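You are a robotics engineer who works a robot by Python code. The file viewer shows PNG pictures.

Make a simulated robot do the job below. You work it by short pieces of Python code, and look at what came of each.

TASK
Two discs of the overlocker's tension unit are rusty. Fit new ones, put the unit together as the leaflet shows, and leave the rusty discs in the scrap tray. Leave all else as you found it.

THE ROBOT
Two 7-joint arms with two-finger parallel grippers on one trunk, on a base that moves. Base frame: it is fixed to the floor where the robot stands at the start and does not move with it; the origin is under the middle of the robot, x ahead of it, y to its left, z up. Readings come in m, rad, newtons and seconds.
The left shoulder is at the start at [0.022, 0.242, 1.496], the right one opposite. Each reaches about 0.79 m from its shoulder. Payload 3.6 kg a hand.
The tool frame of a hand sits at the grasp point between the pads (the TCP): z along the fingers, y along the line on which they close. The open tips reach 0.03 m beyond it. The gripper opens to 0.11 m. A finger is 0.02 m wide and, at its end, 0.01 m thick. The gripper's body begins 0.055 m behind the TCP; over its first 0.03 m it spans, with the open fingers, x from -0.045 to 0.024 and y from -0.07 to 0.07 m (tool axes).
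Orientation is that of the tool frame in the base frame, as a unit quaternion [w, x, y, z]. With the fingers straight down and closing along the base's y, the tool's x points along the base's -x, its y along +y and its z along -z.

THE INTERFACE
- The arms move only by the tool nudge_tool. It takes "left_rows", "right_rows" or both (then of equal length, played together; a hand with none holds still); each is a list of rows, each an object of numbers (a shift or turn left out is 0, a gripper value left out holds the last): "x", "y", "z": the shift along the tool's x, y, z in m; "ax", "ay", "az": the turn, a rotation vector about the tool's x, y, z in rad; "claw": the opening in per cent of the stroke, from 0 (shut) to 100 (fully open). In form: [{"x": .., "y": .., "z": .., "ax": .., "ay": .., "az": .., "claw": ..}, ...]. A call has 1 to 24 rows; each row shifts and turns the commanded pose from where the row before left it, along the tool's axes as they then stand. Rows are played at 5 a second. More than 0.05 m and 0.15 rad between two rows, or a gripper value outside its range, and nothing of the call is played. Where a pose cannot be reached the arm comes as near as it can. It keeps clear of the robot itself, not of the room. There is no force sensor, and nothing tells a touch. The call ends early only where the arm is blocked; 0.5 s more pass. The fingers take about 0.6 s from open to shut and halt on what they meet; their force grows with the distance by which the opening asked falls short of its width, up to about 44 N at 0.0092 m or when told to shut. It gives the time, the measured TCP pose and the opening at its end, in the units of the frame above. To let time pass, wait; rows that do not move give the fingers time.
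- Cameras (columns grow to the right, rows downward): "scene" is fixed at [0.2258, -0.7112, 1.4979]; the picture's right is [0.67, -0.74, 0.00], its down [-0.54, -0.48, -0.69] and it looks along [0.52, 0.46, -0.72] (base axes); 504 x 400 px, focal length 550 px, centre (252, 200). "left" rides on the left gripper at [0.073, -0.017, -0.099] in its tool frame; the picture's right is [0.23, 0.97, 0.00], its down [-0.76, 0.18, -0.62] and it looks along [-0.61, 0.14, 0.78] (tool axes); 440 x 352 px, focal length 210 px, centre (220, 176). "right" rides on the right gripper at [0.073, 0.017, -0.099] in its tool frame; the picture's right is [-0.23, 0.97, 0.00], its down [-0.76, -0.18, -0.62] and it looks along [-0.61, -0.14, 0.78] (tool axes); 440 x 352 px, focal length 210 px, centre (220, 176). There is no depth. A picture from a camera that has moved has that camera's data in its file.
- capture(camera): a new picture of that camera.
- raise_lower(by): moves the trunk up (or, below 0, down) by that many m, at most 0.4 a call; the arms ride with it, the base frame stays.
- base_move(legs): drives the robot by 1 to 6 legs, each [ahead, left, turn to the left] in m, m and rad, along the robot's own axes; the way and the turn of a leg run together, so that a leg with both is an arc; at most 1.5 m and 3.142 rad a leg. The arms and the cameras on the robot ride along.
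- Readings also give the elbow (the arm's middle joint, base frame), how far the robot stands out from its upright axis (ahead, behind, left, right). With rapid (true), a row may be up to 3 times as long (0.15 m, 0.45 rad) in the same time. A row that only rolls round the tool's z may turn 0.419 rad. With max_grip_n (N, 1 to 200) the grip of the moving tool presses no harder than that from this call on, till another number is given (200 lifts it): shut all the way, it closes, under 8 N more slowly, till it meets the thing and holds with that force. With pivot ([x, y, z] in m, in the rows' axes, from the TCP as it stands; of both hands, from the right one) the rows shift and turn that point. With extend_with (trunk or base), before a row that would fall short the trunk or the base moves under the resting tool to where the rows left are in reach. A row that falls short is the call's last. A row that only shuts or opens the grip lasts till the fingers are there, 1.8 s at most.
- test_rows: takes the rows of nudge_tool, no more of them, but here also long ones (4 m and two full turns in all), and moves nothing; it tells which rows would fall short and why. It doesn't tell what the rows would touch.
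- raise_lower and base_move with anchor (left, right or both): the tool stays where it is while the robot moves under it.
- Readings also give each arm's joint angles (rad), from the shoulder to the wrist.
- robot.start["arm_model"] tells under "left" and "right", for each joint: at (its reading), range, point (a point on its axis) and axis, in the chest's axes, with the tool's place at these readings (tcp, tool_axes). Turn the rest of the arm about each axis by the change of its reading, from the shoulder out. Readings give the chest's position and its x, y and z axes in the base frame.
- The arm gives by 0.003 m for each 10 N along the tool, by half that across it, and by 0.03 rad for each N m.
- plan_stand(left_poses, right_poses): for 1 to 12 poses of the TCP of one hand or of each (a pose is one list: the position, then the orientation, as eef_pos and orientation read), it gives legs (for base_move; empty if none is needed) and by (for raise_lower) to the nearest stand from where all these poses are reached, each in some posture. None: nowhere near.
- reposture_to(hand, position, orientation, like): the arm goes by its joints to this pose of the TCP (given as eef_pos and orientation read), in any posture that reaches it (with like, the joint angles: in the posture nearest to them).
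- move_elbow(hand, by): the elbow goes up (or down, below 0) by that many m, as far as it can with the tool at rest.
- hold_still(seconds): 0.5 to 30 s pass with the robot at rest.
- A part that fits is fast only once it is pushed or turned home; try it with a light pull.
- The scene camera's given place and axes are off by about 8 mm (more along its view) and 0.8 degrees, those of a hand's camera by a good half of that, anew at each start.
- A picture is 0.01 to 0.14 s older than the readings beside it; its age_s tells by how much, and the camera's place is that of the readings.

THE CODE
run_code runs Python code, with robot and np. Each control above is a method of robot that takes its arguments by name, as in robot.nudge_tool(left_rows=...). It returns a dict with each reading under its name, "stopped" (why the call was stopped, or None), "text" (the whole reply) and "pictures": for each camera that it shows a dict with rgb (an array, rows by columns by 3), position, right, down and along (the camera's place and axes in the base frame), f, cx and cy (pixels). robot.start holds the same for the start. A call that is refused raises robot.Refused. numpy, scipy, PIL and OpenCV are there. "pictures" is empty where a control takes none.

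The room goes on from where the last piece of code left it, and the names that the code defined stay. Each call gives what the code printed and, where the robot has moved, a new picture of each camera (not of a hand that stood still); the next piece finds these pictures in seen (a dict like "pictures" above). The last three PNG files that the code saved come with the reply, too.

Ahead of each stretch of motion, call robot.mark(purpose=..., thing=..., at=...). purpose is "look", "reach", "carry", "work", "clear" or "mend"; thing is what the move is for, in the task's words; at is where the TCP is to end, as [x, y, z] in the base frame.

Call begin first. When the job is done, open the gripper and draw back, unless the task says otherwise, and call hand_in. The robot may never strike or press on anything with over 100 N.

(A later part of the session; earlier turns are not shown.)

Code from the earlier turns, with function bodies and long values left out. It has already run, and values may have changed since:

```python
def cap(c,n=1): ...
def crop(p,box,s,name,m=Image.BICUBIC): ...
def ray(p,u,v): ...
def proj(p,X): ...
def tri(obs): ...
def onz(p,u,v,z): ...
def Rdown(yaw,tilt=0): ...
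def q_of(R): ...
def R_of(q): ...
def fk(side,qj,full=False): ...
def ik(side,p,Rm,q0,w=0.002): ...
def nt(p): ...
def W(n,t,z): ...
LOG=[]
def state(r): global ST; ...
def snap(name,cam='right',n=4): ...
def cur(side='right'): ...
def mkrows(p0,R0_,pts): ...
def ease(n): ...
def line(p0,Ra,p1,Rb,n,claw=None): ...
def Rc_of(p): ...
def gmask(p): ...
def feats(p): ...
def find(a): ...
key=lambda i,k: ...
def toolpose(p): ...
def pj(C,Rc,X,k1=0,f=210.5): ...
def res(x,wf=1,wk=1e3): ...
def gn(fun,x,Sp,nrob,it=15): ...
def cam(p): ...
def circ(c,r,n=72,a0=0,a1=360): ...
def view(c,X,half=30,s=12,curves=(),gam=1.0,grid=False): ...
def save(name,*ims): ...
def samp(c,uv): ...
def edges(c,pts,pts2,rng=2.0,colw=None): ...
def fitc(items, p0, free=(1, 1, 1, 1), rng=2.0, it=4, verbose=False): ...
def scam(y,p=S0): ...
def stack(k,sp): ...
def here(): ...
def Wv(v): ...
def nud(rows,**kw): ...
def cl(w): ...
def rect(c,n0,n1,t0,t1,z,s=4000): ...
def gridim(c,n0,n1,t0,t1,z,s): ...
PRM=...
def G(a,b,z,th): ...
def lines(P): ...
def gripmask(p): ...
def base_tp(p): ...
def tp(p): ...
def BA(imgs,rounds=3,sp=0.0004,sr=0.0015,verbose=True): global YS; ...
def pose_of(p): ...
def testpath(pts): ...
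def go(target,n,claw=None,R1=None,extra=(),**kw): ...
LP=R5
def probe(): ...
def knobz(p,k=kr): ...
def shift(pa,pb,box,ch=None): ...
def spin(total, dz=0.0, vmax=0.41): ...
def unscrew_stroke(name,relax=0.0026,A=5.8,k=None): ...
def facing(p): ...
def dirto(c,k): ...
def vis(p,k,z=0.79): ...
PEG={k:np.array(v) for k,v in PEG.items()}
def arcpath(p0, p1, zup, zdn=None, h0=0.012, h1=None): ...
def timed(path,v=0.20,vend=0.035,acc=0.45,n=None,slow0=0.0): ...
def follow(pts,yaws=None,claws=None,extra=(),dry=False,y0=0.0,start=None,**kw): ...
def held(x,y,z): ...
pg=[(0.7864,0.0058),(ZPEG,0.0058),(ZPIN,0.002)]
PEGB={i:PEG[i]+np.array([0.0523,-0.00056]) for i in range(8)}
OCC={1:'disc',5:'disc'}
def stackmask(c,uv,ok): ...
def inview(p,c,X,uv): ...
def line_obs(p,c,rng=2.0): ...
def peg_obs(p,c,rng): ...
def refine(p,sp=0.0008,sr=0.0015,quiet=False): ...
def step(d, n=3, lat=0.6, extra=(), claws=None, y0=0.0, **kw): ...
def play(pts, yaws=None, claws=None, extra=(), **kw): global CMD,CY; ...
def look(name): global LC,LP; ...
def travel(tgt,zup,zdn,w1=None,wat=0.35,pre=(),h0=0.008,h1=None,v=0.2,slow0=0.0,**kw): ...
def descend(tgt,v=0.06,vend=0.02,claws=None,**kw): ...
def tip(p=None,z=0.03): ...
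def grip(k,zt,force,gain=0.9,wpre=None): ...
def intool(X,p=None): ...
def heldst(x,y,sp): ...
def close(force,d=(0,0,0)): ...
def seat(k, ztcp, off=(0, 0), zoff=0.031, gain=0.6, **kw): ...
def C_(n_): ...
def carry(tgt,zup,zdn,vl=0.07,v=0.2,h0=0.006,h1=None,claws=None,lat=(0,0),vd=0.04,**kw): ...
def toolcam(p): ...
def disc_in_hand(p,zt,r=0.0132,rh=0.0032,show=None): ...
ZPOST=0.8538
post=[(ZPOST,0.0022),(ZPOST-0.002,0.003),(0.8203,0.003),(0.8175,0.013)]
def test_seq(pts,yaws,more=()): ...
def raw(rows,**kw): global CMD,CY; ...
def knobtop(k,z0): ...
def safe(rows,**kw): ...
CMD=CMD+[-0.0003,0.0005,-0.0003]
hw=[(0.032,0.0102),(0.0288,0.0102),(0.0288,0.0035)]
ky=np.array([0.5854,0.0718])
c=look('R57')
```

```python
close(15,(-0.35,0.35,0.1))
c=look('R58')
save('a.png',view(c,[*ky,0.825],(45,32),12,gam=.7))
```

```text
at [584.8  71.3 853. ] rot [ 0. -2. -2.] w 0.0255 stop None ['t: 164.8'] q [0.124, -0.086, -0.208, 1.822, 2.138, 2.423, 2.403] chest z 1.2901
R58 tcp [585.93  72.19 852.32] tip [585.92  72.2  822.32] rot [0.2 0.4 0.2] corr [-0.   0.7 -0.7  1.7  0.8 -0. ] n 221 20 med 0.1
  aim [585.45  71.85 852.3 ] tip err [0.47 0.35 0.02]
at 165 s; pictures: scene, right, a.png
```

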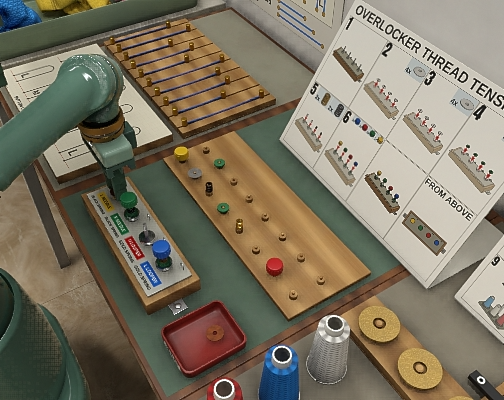

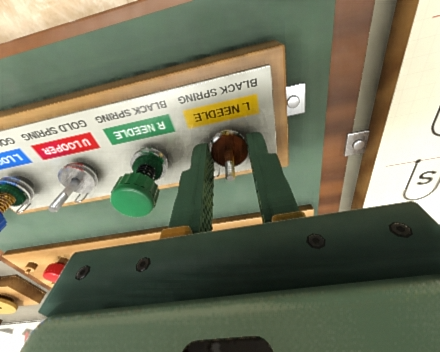

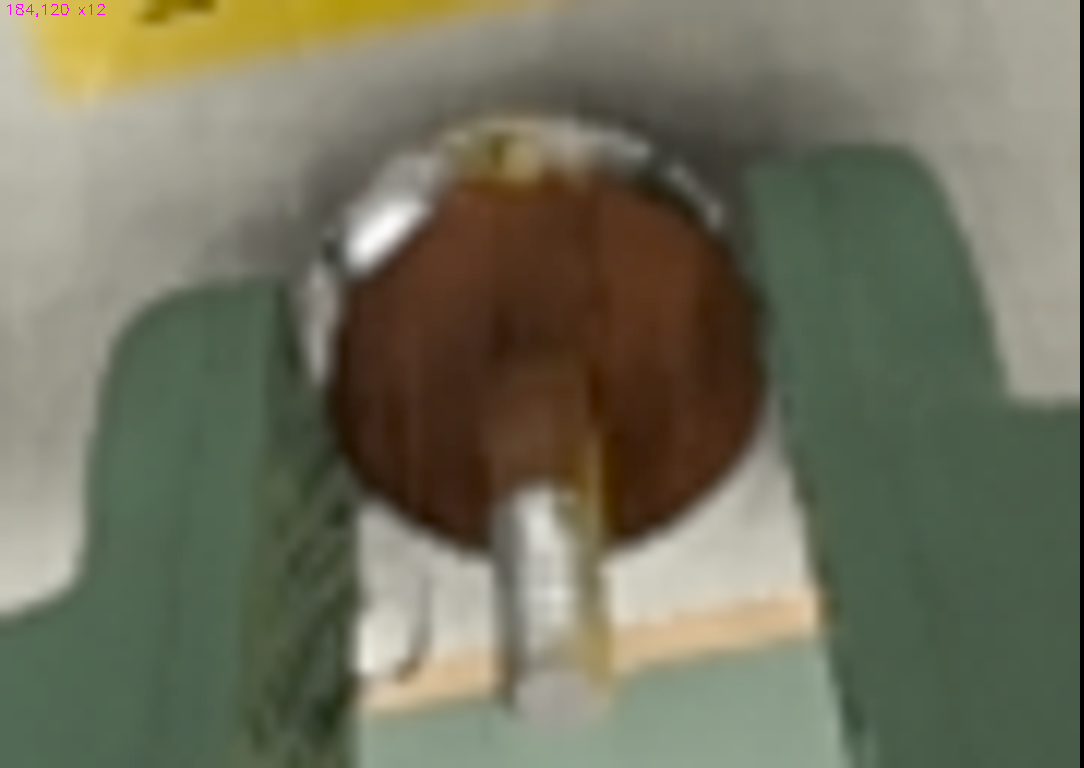

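```python
robot.mark(purpose='carry',thing='second rusty disc to the scrap tray',at=W(0.560,-0.235,0.8145).tolist())
pts=carry([0.560,-0.235,0.8147],0.898,0.85,vl=0.045,h0=0.012,h1=0.925,lat=(-0.1,-0.2),vd=0.07,dry=True);print(pts.round(4));print(test_seq(pts,None))
assert all(p_[2]>0.899 for p_ in pts if -0.15<p_[1]<0.05)
play(pts)
c=look('R59')
save('a.png',view(c,(228,150),(55,44),8,gam=.7))
```

```text
[[ 0.5854  0.0716  0.8597]
 [ 0.5854  0.0716  0.8683]
 [ 0.5854  0.0716  0.8769]
 [ 0.5854  0.0716  0.8855]
 [ 0.5854  0.0716  0.8941]
 [ 0.5848  0.0651  0.9011]
 [ 0.5825  0.0377  0.905 ]
 [ 0.5794 -0.0004  0.9073]
 [ 0.5762 -0.0385  0.9079]
 [ 0.5731 -0.0767  0.9069]
 [ 0.5699 -0.1147  0.9041]
 [ 0.5668 -0.1525  0.899 ]
 [ 0.5638 -0.1896  0.89  ]
 [ 0.5611 -0.2215  0.8743]
 [ 0.56   -0.2345  0.8549]
 [ 0.56   -0.235   0.8409]
 [ 0.56   -0.235   0.8281]
 [ 0.56   -0.235   0.8192]
 [ 0.56   -0.235   0.8147]]
every row is in reach
at [ 559.2 -236.9  817. ] rot [ 2. -2. -2.] w 0.0252 stop None ['t: 169.1'] q [0.145, 0.185, 0.527, 1.578, 2.519, 2.154, 1.871] chest z 1.2906
R59 tcp [ 560.09 -235.84  815.46] tip [ 560.15 -235.8   785.46] rot [ 1.5 -2.   1.4] corr [ 0.8  0.4 -0.3 -0.2  0.2 -0.7] n 41 0 med 0.18
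  aim [ 560.  -235.   814.7] tip err [ 0.15 -0.8   0.76]
at 169 s; pictures: scene, right, a.png
```

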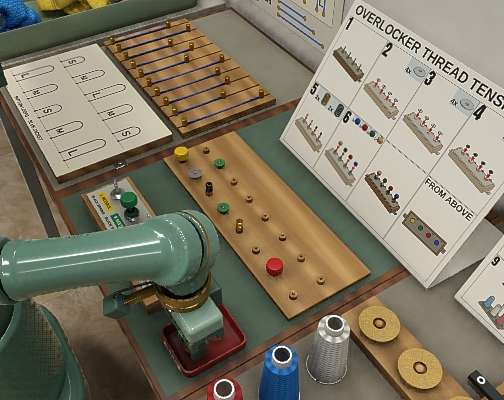

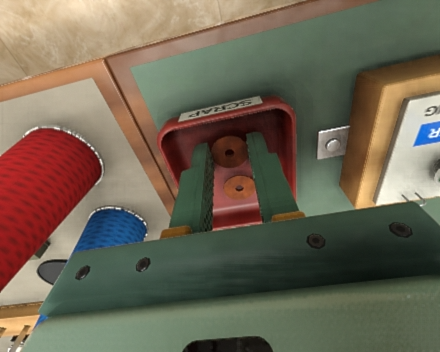

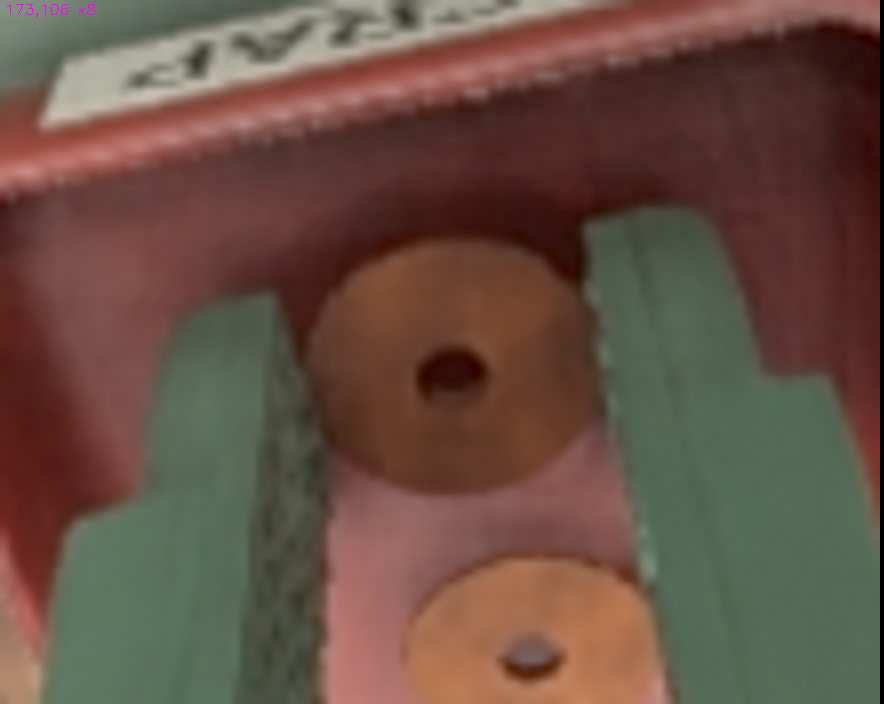

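```python
robot.mark(purpose='clear',thing='second rusty disc in the scrap tray',at=W(0.56,-0.235,0.86).tolist())
play([CMD+[0,0,-0.001],CMD+[0,0,-0.001]],claws=[None,cl(0.034)])
robot.mark(purpose='reach',thing='second new disc',at=W(*PEG[1],0.8262).tolist())
pts=carry([PEG[1][0]-0.0005,PEG[1][1],0.8268],0.865,0.852,vl=0.12,h0=0.055,h1=0.90,dry=True);print(pts.round(3))
def clear_ok(pts,hw=0.032,drop=0.031):
    ok=True;P=np.vstack([np.linspace(a_,b_,10) for a_,b_ in zip(np.vstack([CMD,pts[:-1]]),pts)])
    obs=[(G(0.584,PRM['lb']+k*PRM['ls'],0.,PRM['th'])[:2],0.013,0.862) for k in(-1,1)]
    m=1
    for k_,r_,z_ in obs:
        dn=np.maximum(np.abs(P[:,0]-k_[0])-0.013,0);dt=np.maximum(np.abs(P[:,1]-k_[1])-hw,0);dl=np.maximum(np.hypot(dn,dt)-r_,0);dz=np.maximum(P[:,2]-drop-z_,0)
        m=min(m,np.hypot(dl,dz).min())
    print('clearance',round(m,4));return m
assert clear_ok(pts)>0.008
play(pts)
c=look('R60');S=snap('S60','scene')
print('disc',fitc([(c,0,360)],[*PEG[1],0.7983,0.0131],(1,1,0,1),rng=1.5)*1000)
save('a.png',view(c,[*PEG[1],0.7985],(45,30),12,gam=.7))
```

```text
at [ 559.2 -236.   815.5] rot [ 2. -2. -2.] w 0.034 stop None ['t: 169.7'] q [0.148, 0.183, 0.529, 1.573, 2.519, 2.147, 1.871] chest z 1.2906
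[[ 0.56  -0.235  0.823]
 [ 0.56  -0.235  0.841]
 [ 0.56  -0.235  0.865]
 [ 0.571 -0.215  0.886]
 [ 0.59  -0.181  0.894]
 [ 0.61  -0.147  0.897]
 [ 0.629 -0.113  0.898]
 [ 0.649 -0.078  0.897]
 [ 0.668 -0.044  0.894]
 [ 0.688 -0.01   0.888]
 [ 0.707  0.024  0.88 ]
 [ 0.723  0.051  0.869]
 [ 0.73   0.064  0.856]
 [ 0.731  0.065  0.847]
 [ 0.731  0.065  0.839]
 [ 0.731  0.065  0.832]
 [ 0.731  0.065  0.827]]
clearance 0.0047
Traceback (most recent call last):
  File "code90", line 14, in <module>
    assert clear_ok(pts)>0.008
           ^^^^^^^^^^^^^^^^^^^
AssertionError
at 170 s; pictures: scene, right
```

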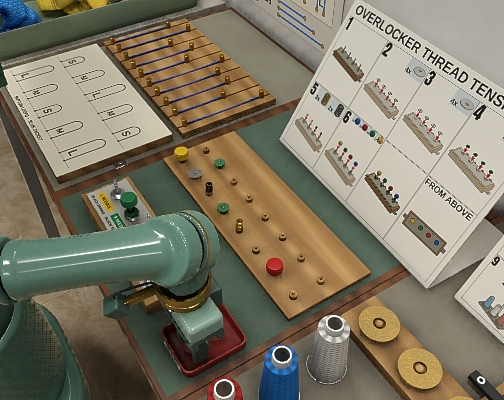

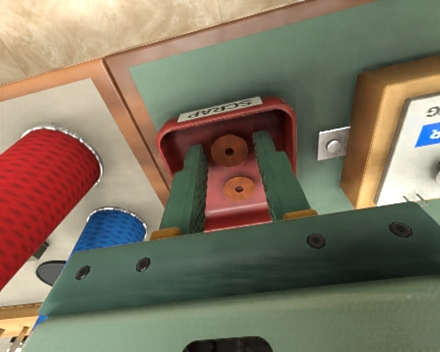

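```python
pts=carry([PEG[1][0]-0.0005,PEG[1][1],0.8268],0.87,0.852,vl=0.12,h0=0.068,h1=0.90,dry=True)
assert clear_ok(pts)>0.008
print(test_seq(pts,None))
play(pts)
c=look('R60');S=snap('S60','scene')
print('disc',fitc([(c,0,360)],[*PEG[1],0.7983,0.0131],(1,1,0,1),rng=1.5)*1000)
save('a.png',view(c,[*PEG[1],0.7985],(45,30),12,gam=.7))
```

```text
clearance 0.0134
every row is in reach
at [730.1  65.3 827.2] rot [ 2.  0. -2.] w 0.034 stop None ['t: 173.7'] q [0.597, -0.223, 0.091, 1.072, 2.274, 1.939, 2.541] chest z 1.2908
R60 tcp [730.83  66.99 826.65] tip [730.83  67.02 796.65] rot [ 0.9 -0.  -0.3] corr [ 0.5 -0.1 -0.6  1.6 -0.5  0.2] n 53 60 med 0.1
  aim [730.6  65.1 826.8] tip err [ 0.23  1.92 -0.15]
disc [731.4026  65.4304 798.3     13.2491]
at 174 s; pictures: scene, right, a.png
```

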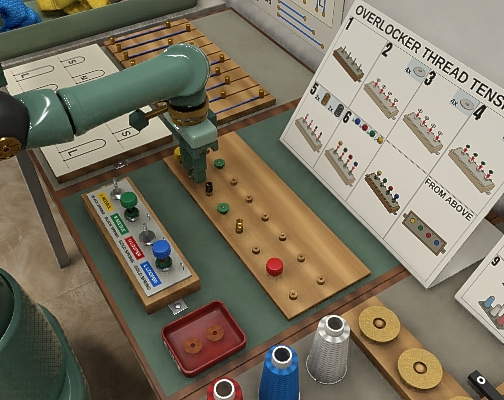

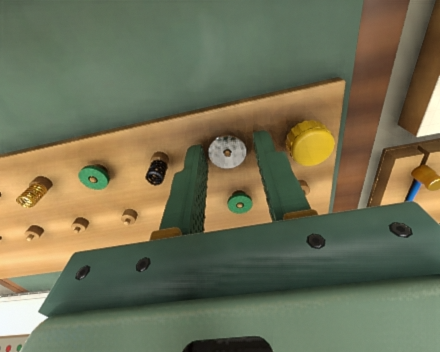

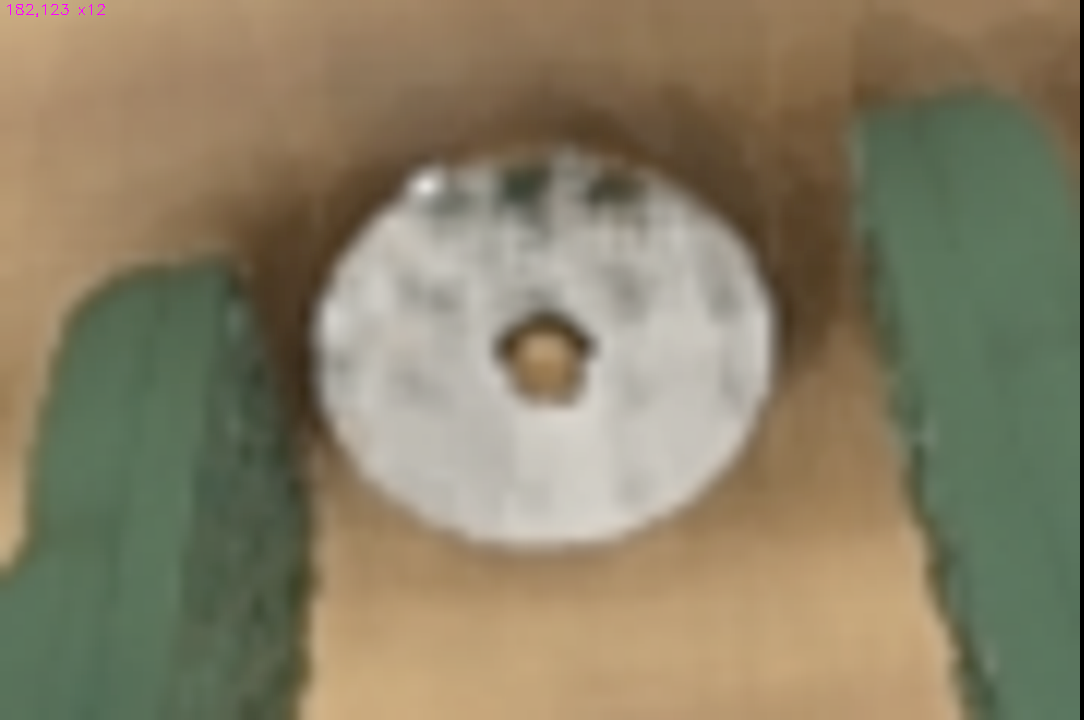

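```python
close(18,(0.3,-1.1,-0.4))
c=look('R61');ZD=intool([*PEG[1],0.7983])[2];print(ZD)
a,h=disc_in_hand(LP,ZD)
save('a.png',view(c,[*PEG[1],0.7985],(45,30),12,[circ(held(-a[0],a[1],ZD),a[3])],gam=.7))
```

```text
at [731.3  63.6 828.3] rot [ 2.  0. -2.] w 0.0257 stop None ['t: 174.5'] q [0.602, -0.222, 0.096, 1.065, 2.276, 1.936, 2.539] chest z 1.2908
R61 tcp [731.76  64.84 826.47] tip [731.77  64.9  796.47] rot [ 1.9 -0.2  0.1] corr [-0.   1.1 -0.2 -0.4 -1.2  1.5] n 55 60 med 0.11
  aim [730.9  64.  826.4] tip err [0.87 0.9  0.07]
0.028175197392511727
in hand (n,t): rim [ -0.21   0.02 -28.18  13.4 ] hole [ -0.19   0.07 -28.18   2.91]
at 174 s; pictures: scene, right, a.png
```

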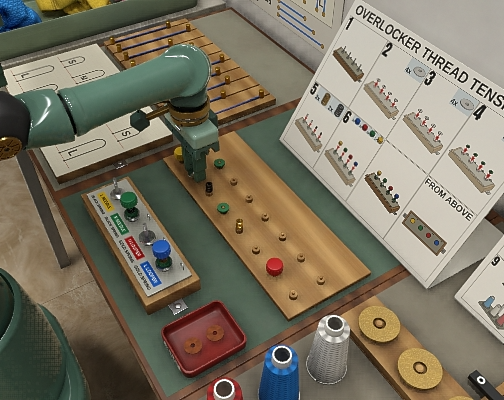

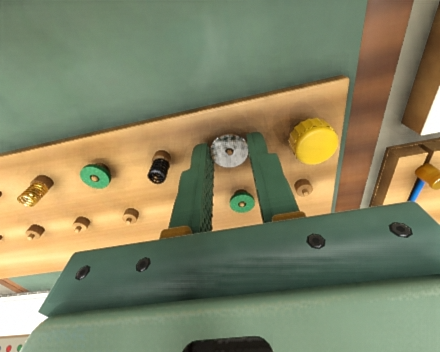

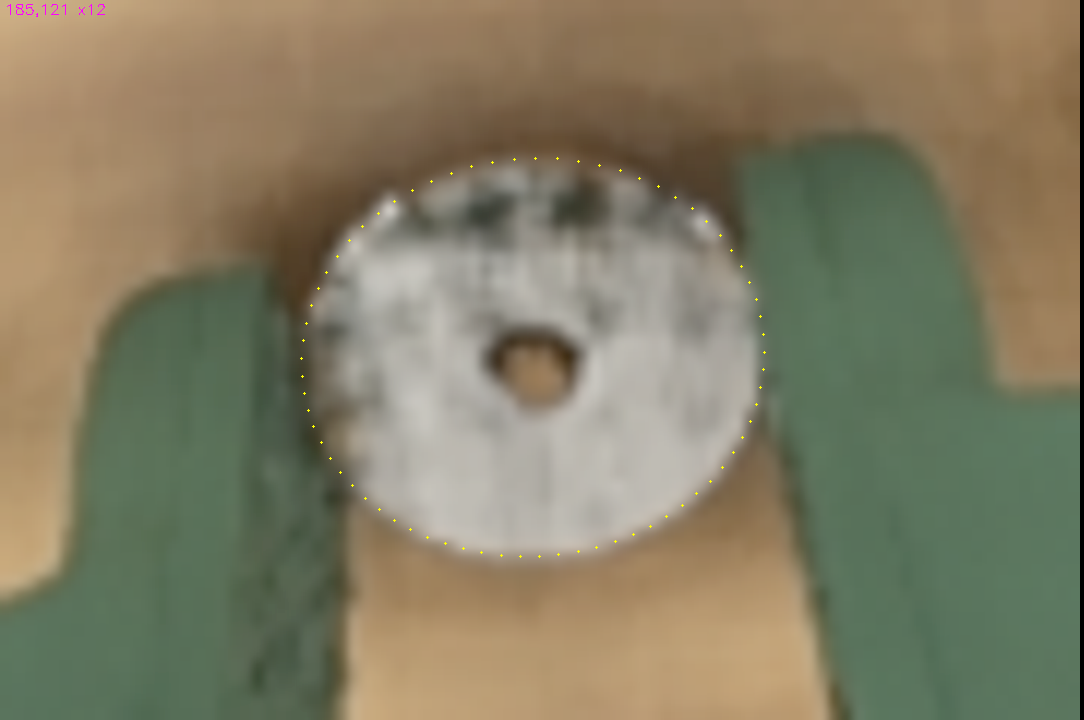

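```python
del OCC[1]
CMD=CMD+[0.0003,0.0005,0.0]
robot.mark(purpose='carry',thing='second new disc onto the yellow post',at=W(*ky,0.852).tolist())
carry([ky[0]+0.0002,ky[1],0.8893],0.838,0.897,vl=0.05,h0=0.012,h1=0.912)
c=look('R62');a,h=disc_in_hand(LP,ZD)
OFF=(-(a[0]+h[0])/2,0.0)
ctr=held(*OFF,ZD+0.0033);print('disc underside',ctr*1000,'post',ky*1000)
save('a.png',view(c,(228,140),(30,36),11,gam=.7),view(c,(228,140),(30,36),11,stack(ky,post)+[circ(held(-a[0],a[1],ZD),a[3]),circ(held(-a[0],a[1],ZD),0.0032)],gam=.7))
```

```text
9 rows
at [584.7  70.6 890.4] rot [ 0. -2. -2.] w 0.0256 stop None ['t: 176.7'] q [0.166, -0.044, -0.25, 1.922, 1.95, 2.724, 2.213] chest z 1.2901
R62 tcp [584.92  71.71 890.22] tip [584.95  71.72 860.22] rot [ 0.5 -1.1  1. ] corr [0.3 0.  0.4 0.8 0.8 0.3] n 279 60 med 0.1
  aim [585.6  71.8 889.3] tip err [-0.65 -0.08  0.92]
in hand (n,t): rim [  0.16   0.04 -28.18  13.05] hole [ -0.02  -0.04 -28.18   3.37]
disc underside [585.0268  71.7251 858.7492] post [585.4  71.8]
at 177 s; pictures: scene, right, a.png
```

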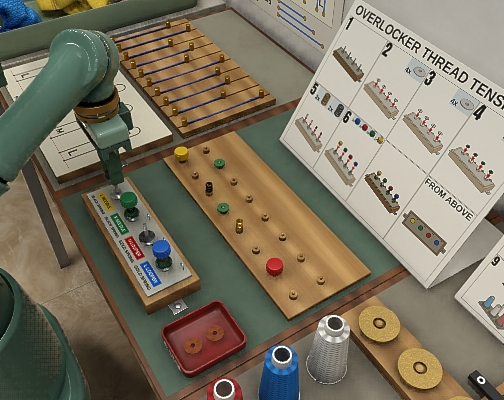

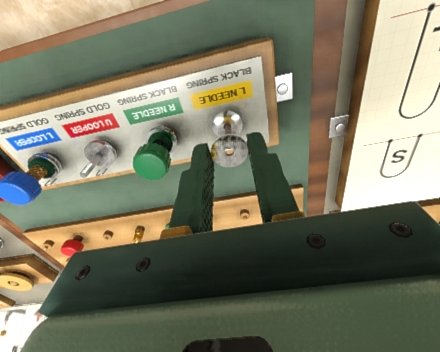

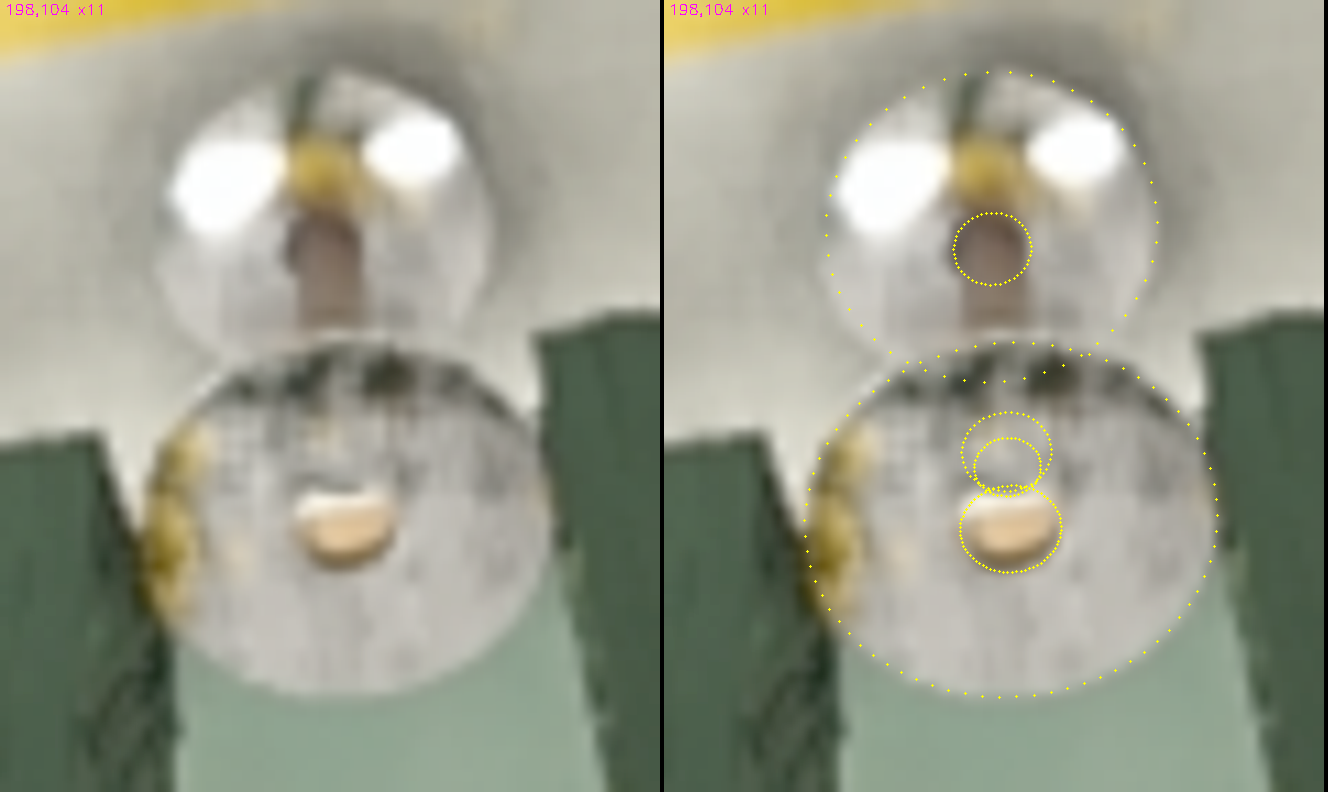

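```python
seat(ky,CMD[2]-0.0075,OFF,ZD+0.0033,gain=0.2,v=0.02)
c=look('R63');a,h=disc_in_hand(LP,ZD)
ctr=held(*OFF,ZD+0.0033);print('disc underside',ctr*1000,'post',ky*1000)
save('a.png',view(c,(228,145),(30,32),11,gam=.7),view(c,(228,145),(30,32),11,stack(ky,post)+[circ(held(-a[0],a[1],ZD),a[3])],gam=.7))
```

```text
miss [0.37 0.07]
at [584.8  71.8 883.9] rot [ 0. -2. -2.] w 0.0256 stop None ['t: 177.4'] q [0.154, -0.075, -0.223, 1.901, 1.974, 2.653, 2.238] chest z 1.2901
R63 tcp [585.87  71.68 883.03] tip [585.88  71.72 853.03] rot [ 1.5 -0.5  0.2] corr [-1.2  0.1  1.2  0.2  0.5  0.9] n 269 57 med 0.1
  aim [585.67  71.81 881.8 ] tip err [ 0.21 -0.09  1.23]
in hand (n,t): rim [  0.22   0.01 -28.18  12.97] hole [  0.01  -0.08 -28.18   3.31]
disc underside [585.9518  71.7269 851.5564] post [585.4  71.8]
at 177 s; pictures: scene, right, a.png
```

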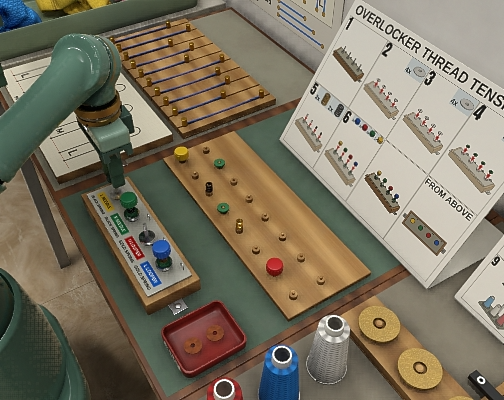

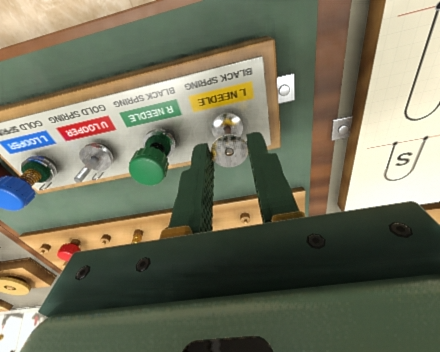

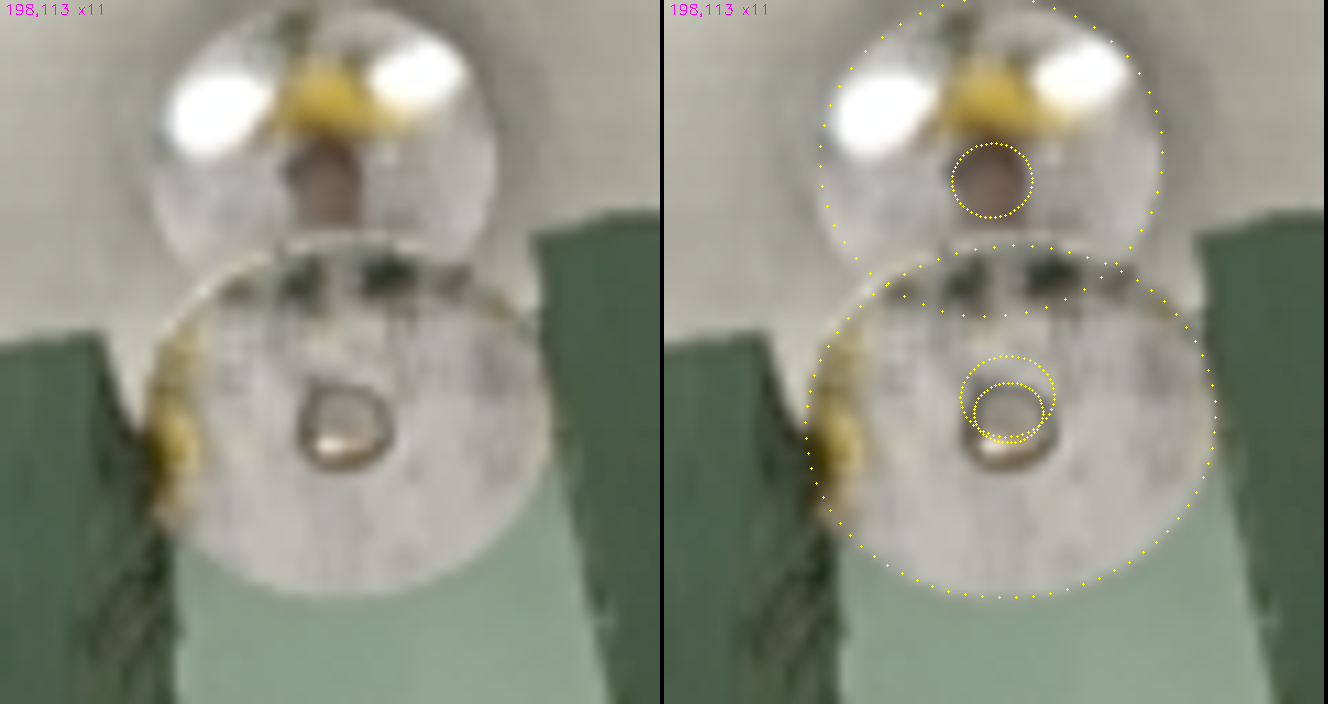

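```python
pts=np.array([CMD+[-0.0002,0,-0.002],CMD+[-0.0002,0,-0.005],CMD+[-0.0002,0,-0.010],CMD+[-0.0002,0,-0.017],CMD+[-0.0002,0,-0.024],CMD+[-0.0002,0,-0.029],[CMD[0]-0.0002,CMD[1],0.8508]])
play(pts)
c=look('R64');a,h=disc_in_hand(LP,ZD);print('disc top',held(-a[0],a[1],ZD)*1000)
save('a.png',view(c,(228,150),(40,36),12,gam=.7))
```

```text
at [585.6  71.7 853.8] rot [ 0. -2. -2.] w 0.0256 stop None ['t: 179.2'] q [0.124, -0.08, -0.213, 1.82, 2.15, 2.414, 2.417] chest z 1.2906
R64 tcp [585.68  72.49 851.79] tip [585.72  72.5  821.79] rot [ 0.4 -1.3  1.2] corr [-0.6 -1.3  0.  -1.1  1.   1.3] n 213 20 med 0.12
  aim [585.47  71.81 850.8 ] tip err [0.24 0.68 0.99]
in hand (n,t): rim [  0.11   0.05 -28.18  12.96] hole [  0.33  -0.36 -28.18   3.61]
disc top [585.8183  72.5499 823.6132]
at 179 s; pictures: scene, right, a.png
```

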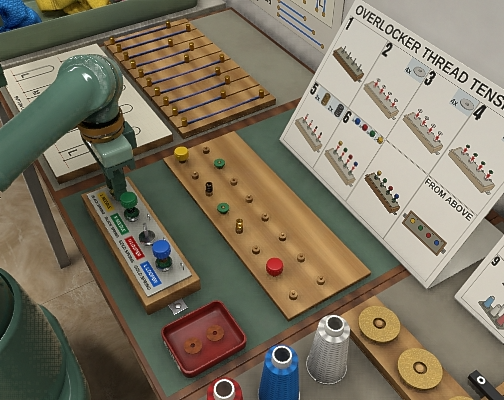

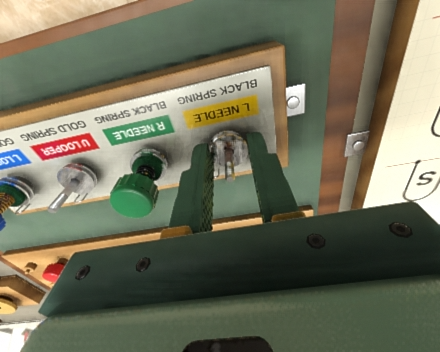

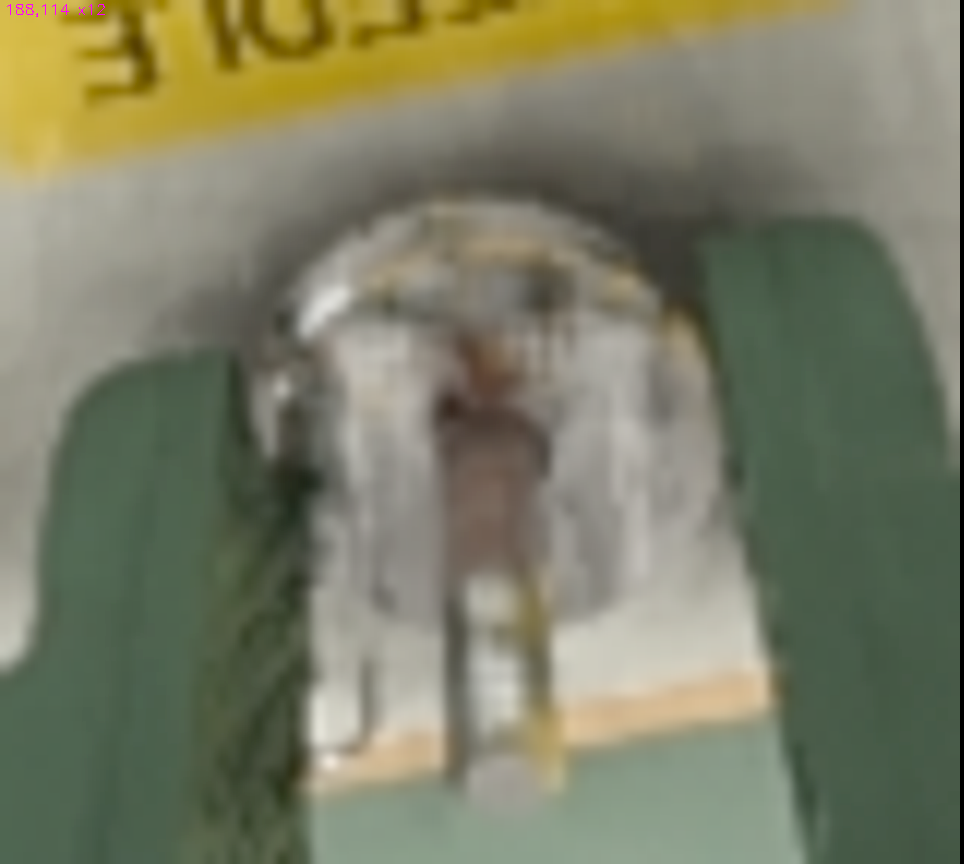

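```python
robot.mark(purpose='clear',thing='new disc on the yellow post',at=W(*ky,0.89).tolist())
play([CMD+[0,0,0.0]],claws=[cl(0.032)])
robot.mark(purpose='reach',thing='green washer for the yellow post',at=W(*PEG[11],0.8263).tolist())
carry([PEG[11][0]-0.0005,PEG[11][1]-0.0003,0.8262],0.892,0.85,vl=0.1,h0=0.008,claws=(0.3,0.028))
c=look('R65')
WF=fitc([(c,-75,75)],[*PEG[11],0.798,0.0102],(1,1,0,0),rng=2);print('washer',WF*1000,fitc([(c,110,250)],[*PEG[11],0.7948,0.0102],(1,1,0,0),rng=2)*1000)
save('a.png',view(c,[*PEG[11],0.7985],(45,30),12,[circ(WF[:3],WF[3])],gam=.7))
```

```text
at [585.7  71.9 852.7] rot [ 0. -2. -2.] w 0.0317 stop None ['t: 180.1'] q [0.124, -0.079, -0.213, 1.822, 2.149, 2.419, 2.412] chest z 1.2907
13 rows
at [781.9  63.9 829.1] rot [-3. -6.  0.] w 0.0274 stop None ['t: 183.2'] q [0.864, -0.19, 0.159, 0.62, 2.381, 1.679, 2.697] chest z 1.2907
R65 tcp [783.13  63.53 827.8 ] tip [783.27  63.54 797.8 ] rot [ 0.4 -4.8  3.5] corr [ 0.4  0.3  0.   0.8 -1.4  0.9] n 54 100 med 0.18
  aim [782.9   64.24 826.2 ] tip err [ 0.37 -0.7   1.6 ]
washer [785.0728  64.6346 798.      10.2   ] [783.7517  64.5888 794.8     10.2   ]
at 183 s; pictures: scene, right, a.png
```

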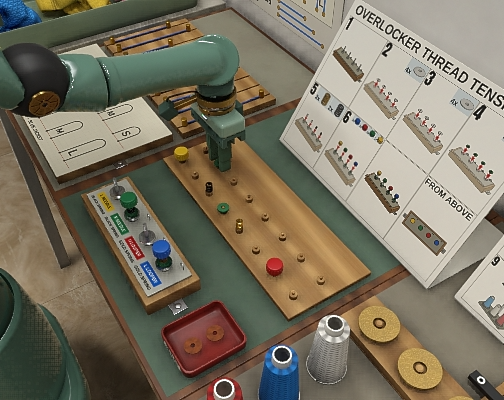

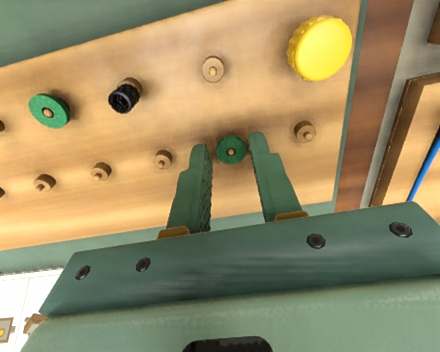

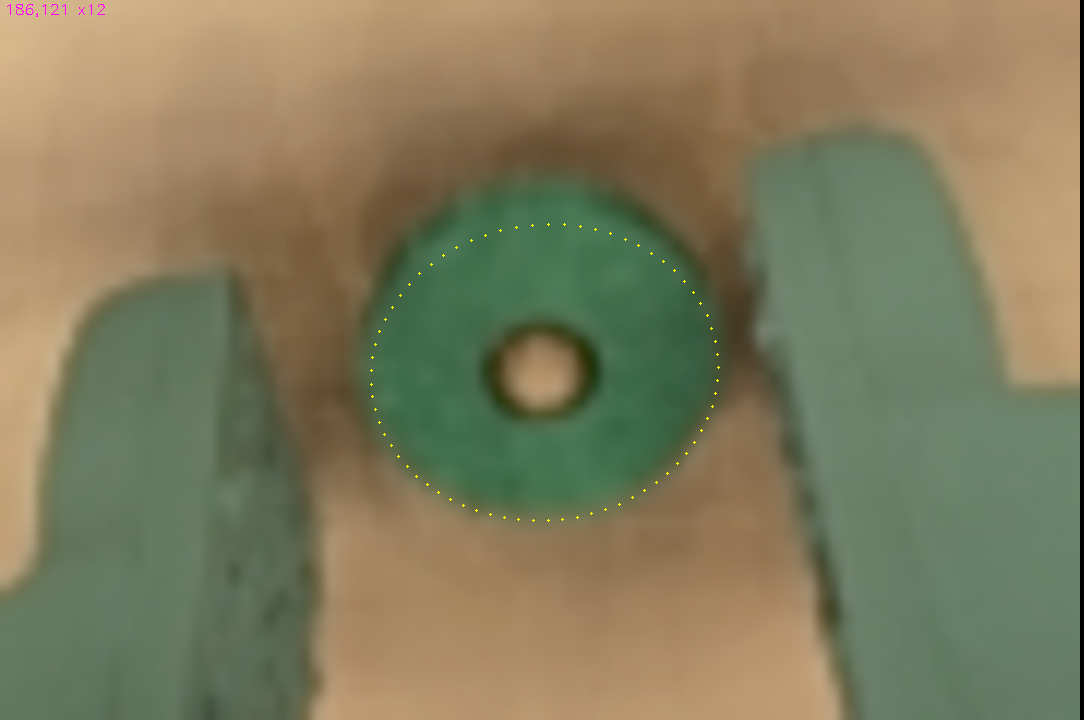

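```python
close(15,(0.45,0.6,-1.3))
c=look('R66');ZW=intool([*PEG[11],0.7948])[2];print('bottom at',ZW)
def washer_in_hand(p,zb):
    tc=toolcam(p);f=fitc([(tc,-60,60)],[0,0,-(zb-0.0042),0.0106],(1,1,0,0),rng=2);g=fitc([(tc,120,240)],[0,0,-zb,0.0106],(1,1,0,0),rng=2);h=fitc([(tc,-80,80)],[f[0],f[1],-(zb-0.0042),0.0035],(1,1,0,0),rng=1.5)
    print('in hand (n,t): far',(f[:2]*1000).round(2),'near',(g[:2]*1000).round(2),'hole',(h[:2]*1000).round(2));return (f[:2]+g[:2])/2
w_=washer_in_hand(LP,ZW)
byname={p['name']:p for p in LOG}
washer_in_hand(byname['R29'],0.8549-0.8232);washer_in_hand(byname['R55'],0.85585-0.8232)
save('a.png',view(c,(228,148),(36,28),12,heldst(-w_[0],w_[1],[(ZW,0.0106),(ZW-0.0042,0.0106),(ZW-0.0042,0.0035)]),gam=.7))
```

```text
at [781.9  63.2 825.9] rot [-4. -3.  2.] w 0.0201 stop None ['t: 184.0'] q [0.874, -0.19, 0.164, 0.593, 2.384, 1.658, 2.71] chest z 1.2907
R66 tcp [783.43  64.44 825.41] tip [783.59  64.38 795.41] rot [-1.9 -5.4  2.7] corr [ 0.7 -1.7 -0.7  1.7 -1.   0.9] n 54 100 med 0.18
  aim [783.35  64.84 824.9 ] tip err [ 0.24 -0.46  0.51]
bottom at 0.030609546457110098
in hand (n,t): far [-0.59 -0.07] near [-0.26 -0.19] hole [-1.21 -0.1 ]
in hand (n,t): far [0.38 0.02] near [ 0.92 -0.14] hole [ 0.44 -0.08]
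in hand (n,t): far [ 0.87 -0.09] near [ 1.47 -0.12] hole [ 0.95 -0.03]
at 184 s; pictures: scene, right, a.png
```

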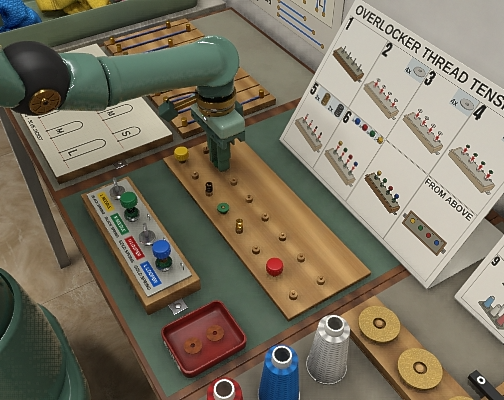

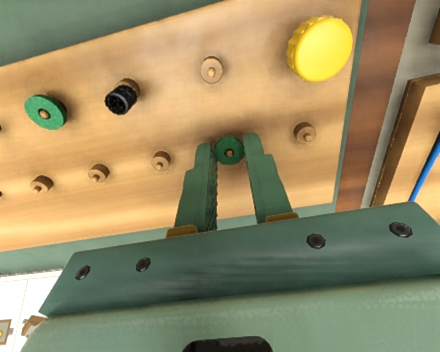

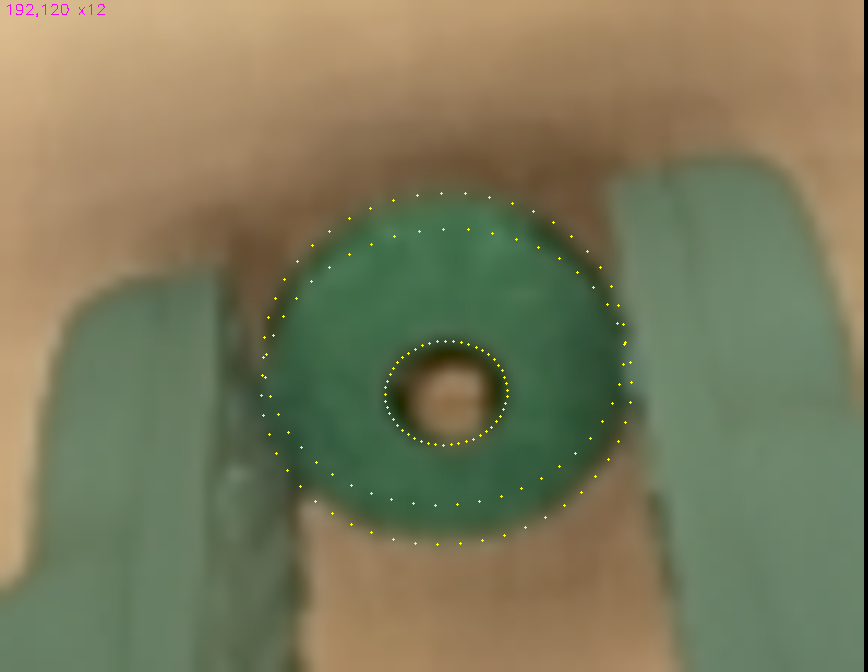

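```python
del OCC[11];PEGB[1]=PEG.pop(11)
robot.mark(purpose='carry',thing='green washer onto the yellow post',at=W(*ky,0.854).tolist())
carry([ky[0]+0.0006,ky[1],0.8868],0.84,0.895,vl=0.05,h0=0.012,h1=0.91)
c=look('R67');w_=washer_in_hand(LP,ZW);OFF=(-w_[0],0.0)
print('underside',held(*OFF,ZW)*1000,'post',ky*1000)
save('a.png',view(c,(228,140),(30,36),11,gam=.7),view(c,(228,140),(30,36),11,stack(ky,post[:2]+[(0.8238,0.0131)])+heldst(*OFF,[(ZW-0.0042,0.0106),(ZW-0.0042,0.0035)]),gam=.7))
```

```text
11 rows
at [585.4  71.1 887.9] rot [-1. -4.  0.] w 0.0202 stop None ['t: 186.7'] q [0.171, -0.003, -0.284, 1.913, 2.032, 2.684, 2.302] chest z 1.2901
R67 tcp [584.78  72.12 886.38] tip [584.87  72.07 856.38] rot [-1.5 -3.3  1.1] corr [ 1.7 -1.1  0.3 -0.   0.9  0.6] n 276 60 med 0.1
  aim [586.   71.8 886.8] tip err [-1.13  0.27 -0.42]
in hand (n,t): far [-0.71 -0.02] near [-0.05 -0.06] hole [-2.55  0.19]
underside [584.4981  72.0702 855.7723] post [585.4  71.8]
at 187 s; pictures: scene, right, a.png
```

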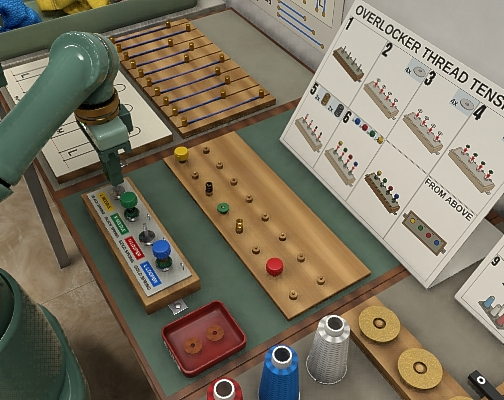

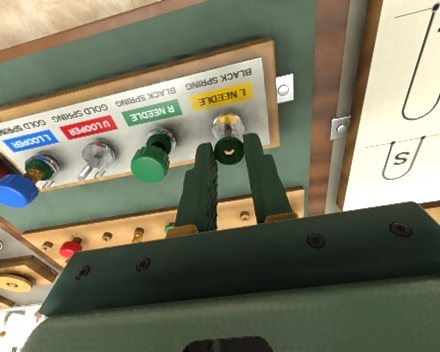

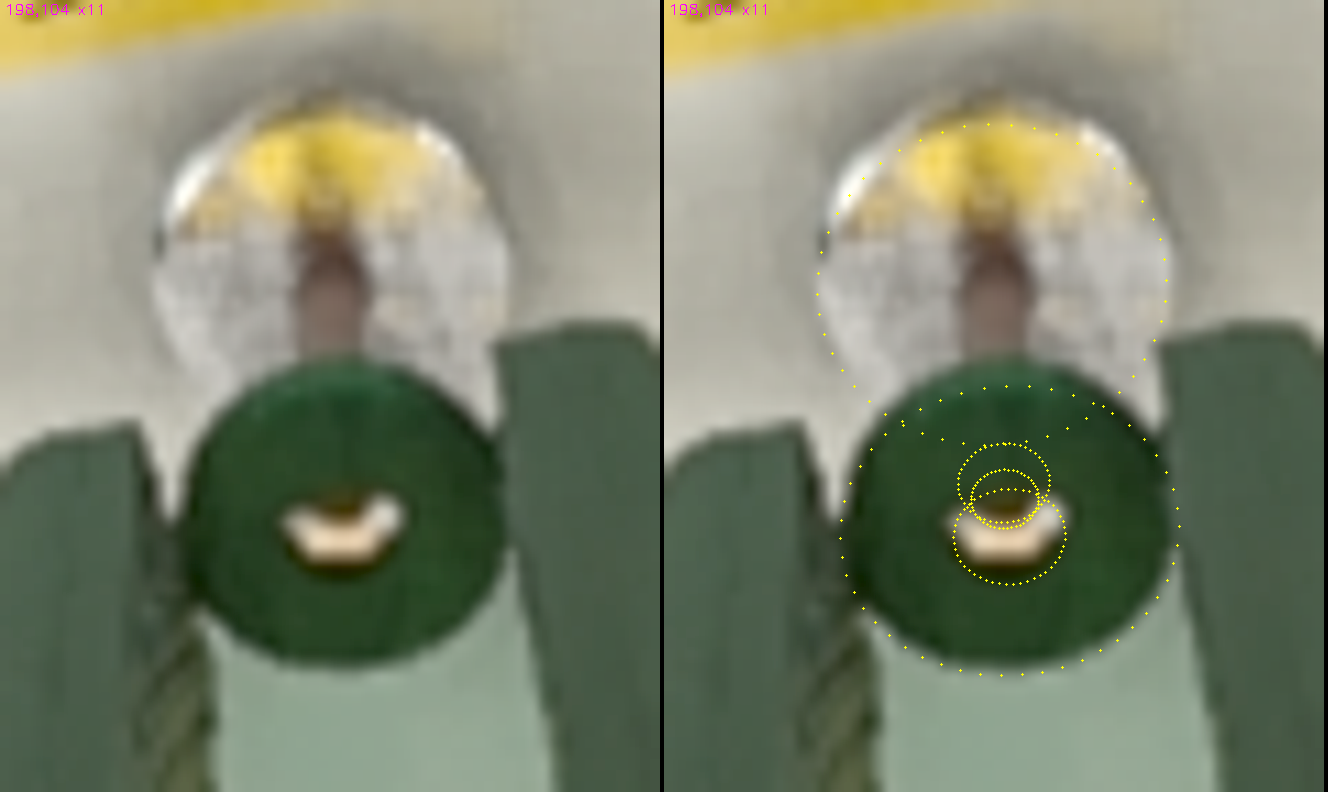

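```python
seat(ky,CMD[2]-0.0062,OFF,ZW,gain=0.25,v=0.02)
c=look('R68');w_=washer_in_hand(LP,ZW)
print('underside',held(*OFF,ZW)*1000,'post',ky*1000)
save('a.png',view(c,(228,145),(30,30),11,gam=.7),view(c,(228,145),(30,30),11,stack(ky,post[:2])+heldst(*OFF,[(ZW-0.0042,0.0106)]),gam=.7))
```

```text
miss [ 0.9  -0.27]
at [583.6  70.7 880.5] rot [-3. -4.  0.] w 0.0202 stop None ['t: 187.5'] q [0.161, -0.024, -0.265, 1.901, 2.044, 2.635, 2.313] chest z 1.29
R68 tcp [585.61  71.58 881.09] tip [585.74  71.52 851.09] rot [-2.3 -4.4  1.9] corr [-0.2  0.8 -1.6  2.5  1.6 -0.2] n 264 56 med 0.1
  aim [586.23  71.73 880.6 ] tip err [-0.49 -0.22  0.49]
in hand (n,t): far [-0.68 -0.04] near [-0.09 -0.03] hole [-2.08  0.5 ]
underside [585.3635  71.513  850.4766] post [585.4  71.8]
at 187 s; pictures: scene, right, a.png
```

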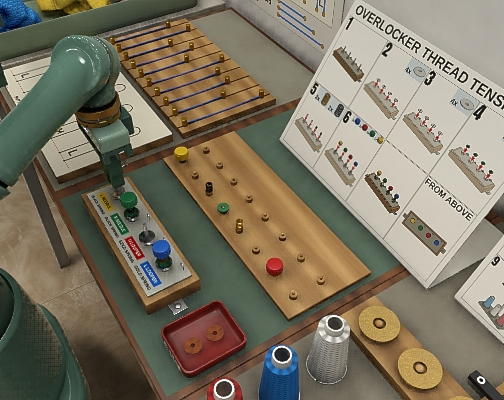

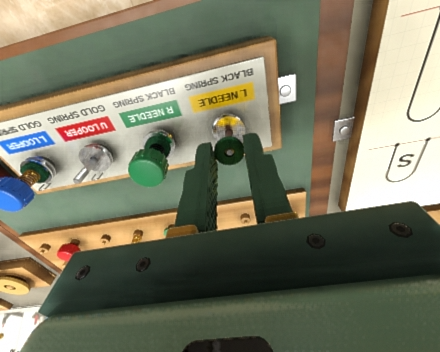

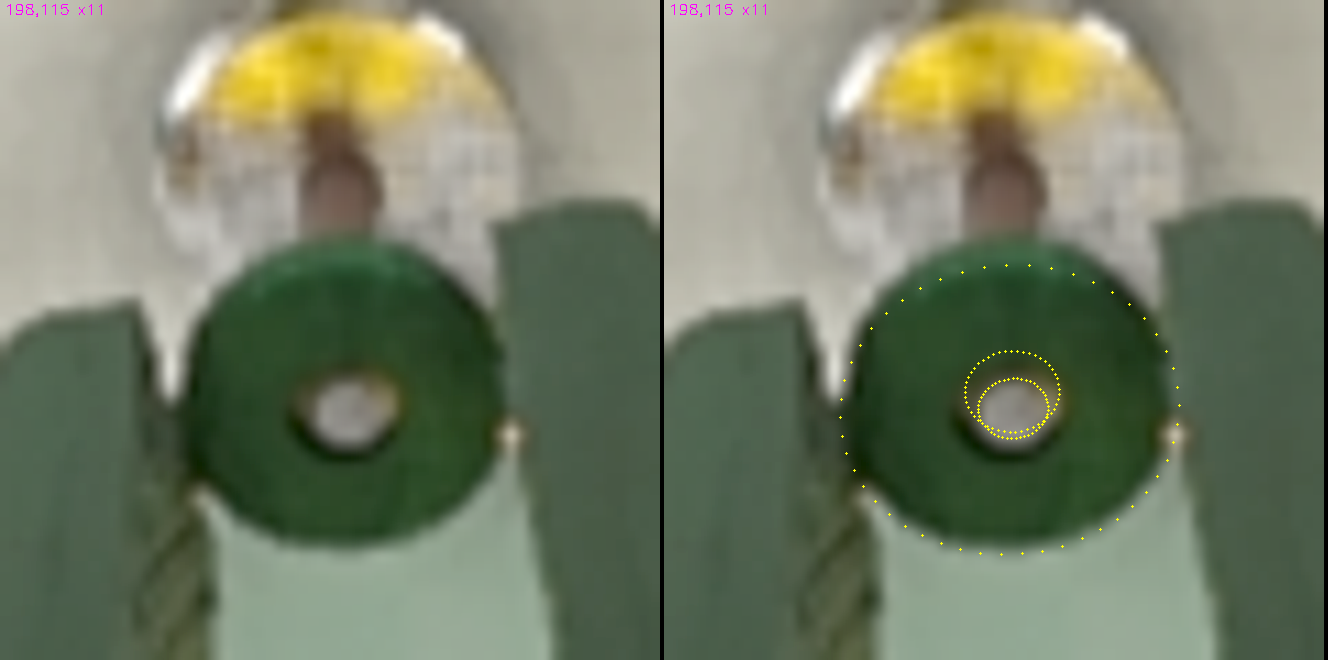

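```python
def slide(z,d=(0,0),v=0.04):
    return descend([CMD[0]+d[0]/1000,CMD[1]+d[1]/1000,z],v=v,vend=0.012)
slide(0.8543)
c=look('R69');w_=washer_in_hand(LP,ZW);print('underside',held(*OFF,ZW)*1000)
save('a.png',view(c,(228,150),(40,36),12,gam=.7))
```

```text
at [585.8  69.7 856.1] rot [ 1. -4. -2.] w 0.0202 stop None ['t: 188.6'] q [0.126, -0.072, -0.216, 1.831, 2.147, 2.429, 2.41] chest z 1.2908
R69 tcp [585.73  71.26 854.84] tip [585.85  71.28 824.84] rot [ 0.7 -4.1  1.3] corr [-0.8 -0.1 -0.2  0.1  0.3 -0.5] n 232 20 med 0.11
  aim [586.23  71.73 854.3 ] tip err [-0.38 -0.45  0.54]
in hand (n,t): far [-0.75  0.04] near [-1.16 -1.13] hole [1.16 0.24]
underside [585.4741  71.2797 824.2317]
at 189 s; pictures: scene, right, a.png
```

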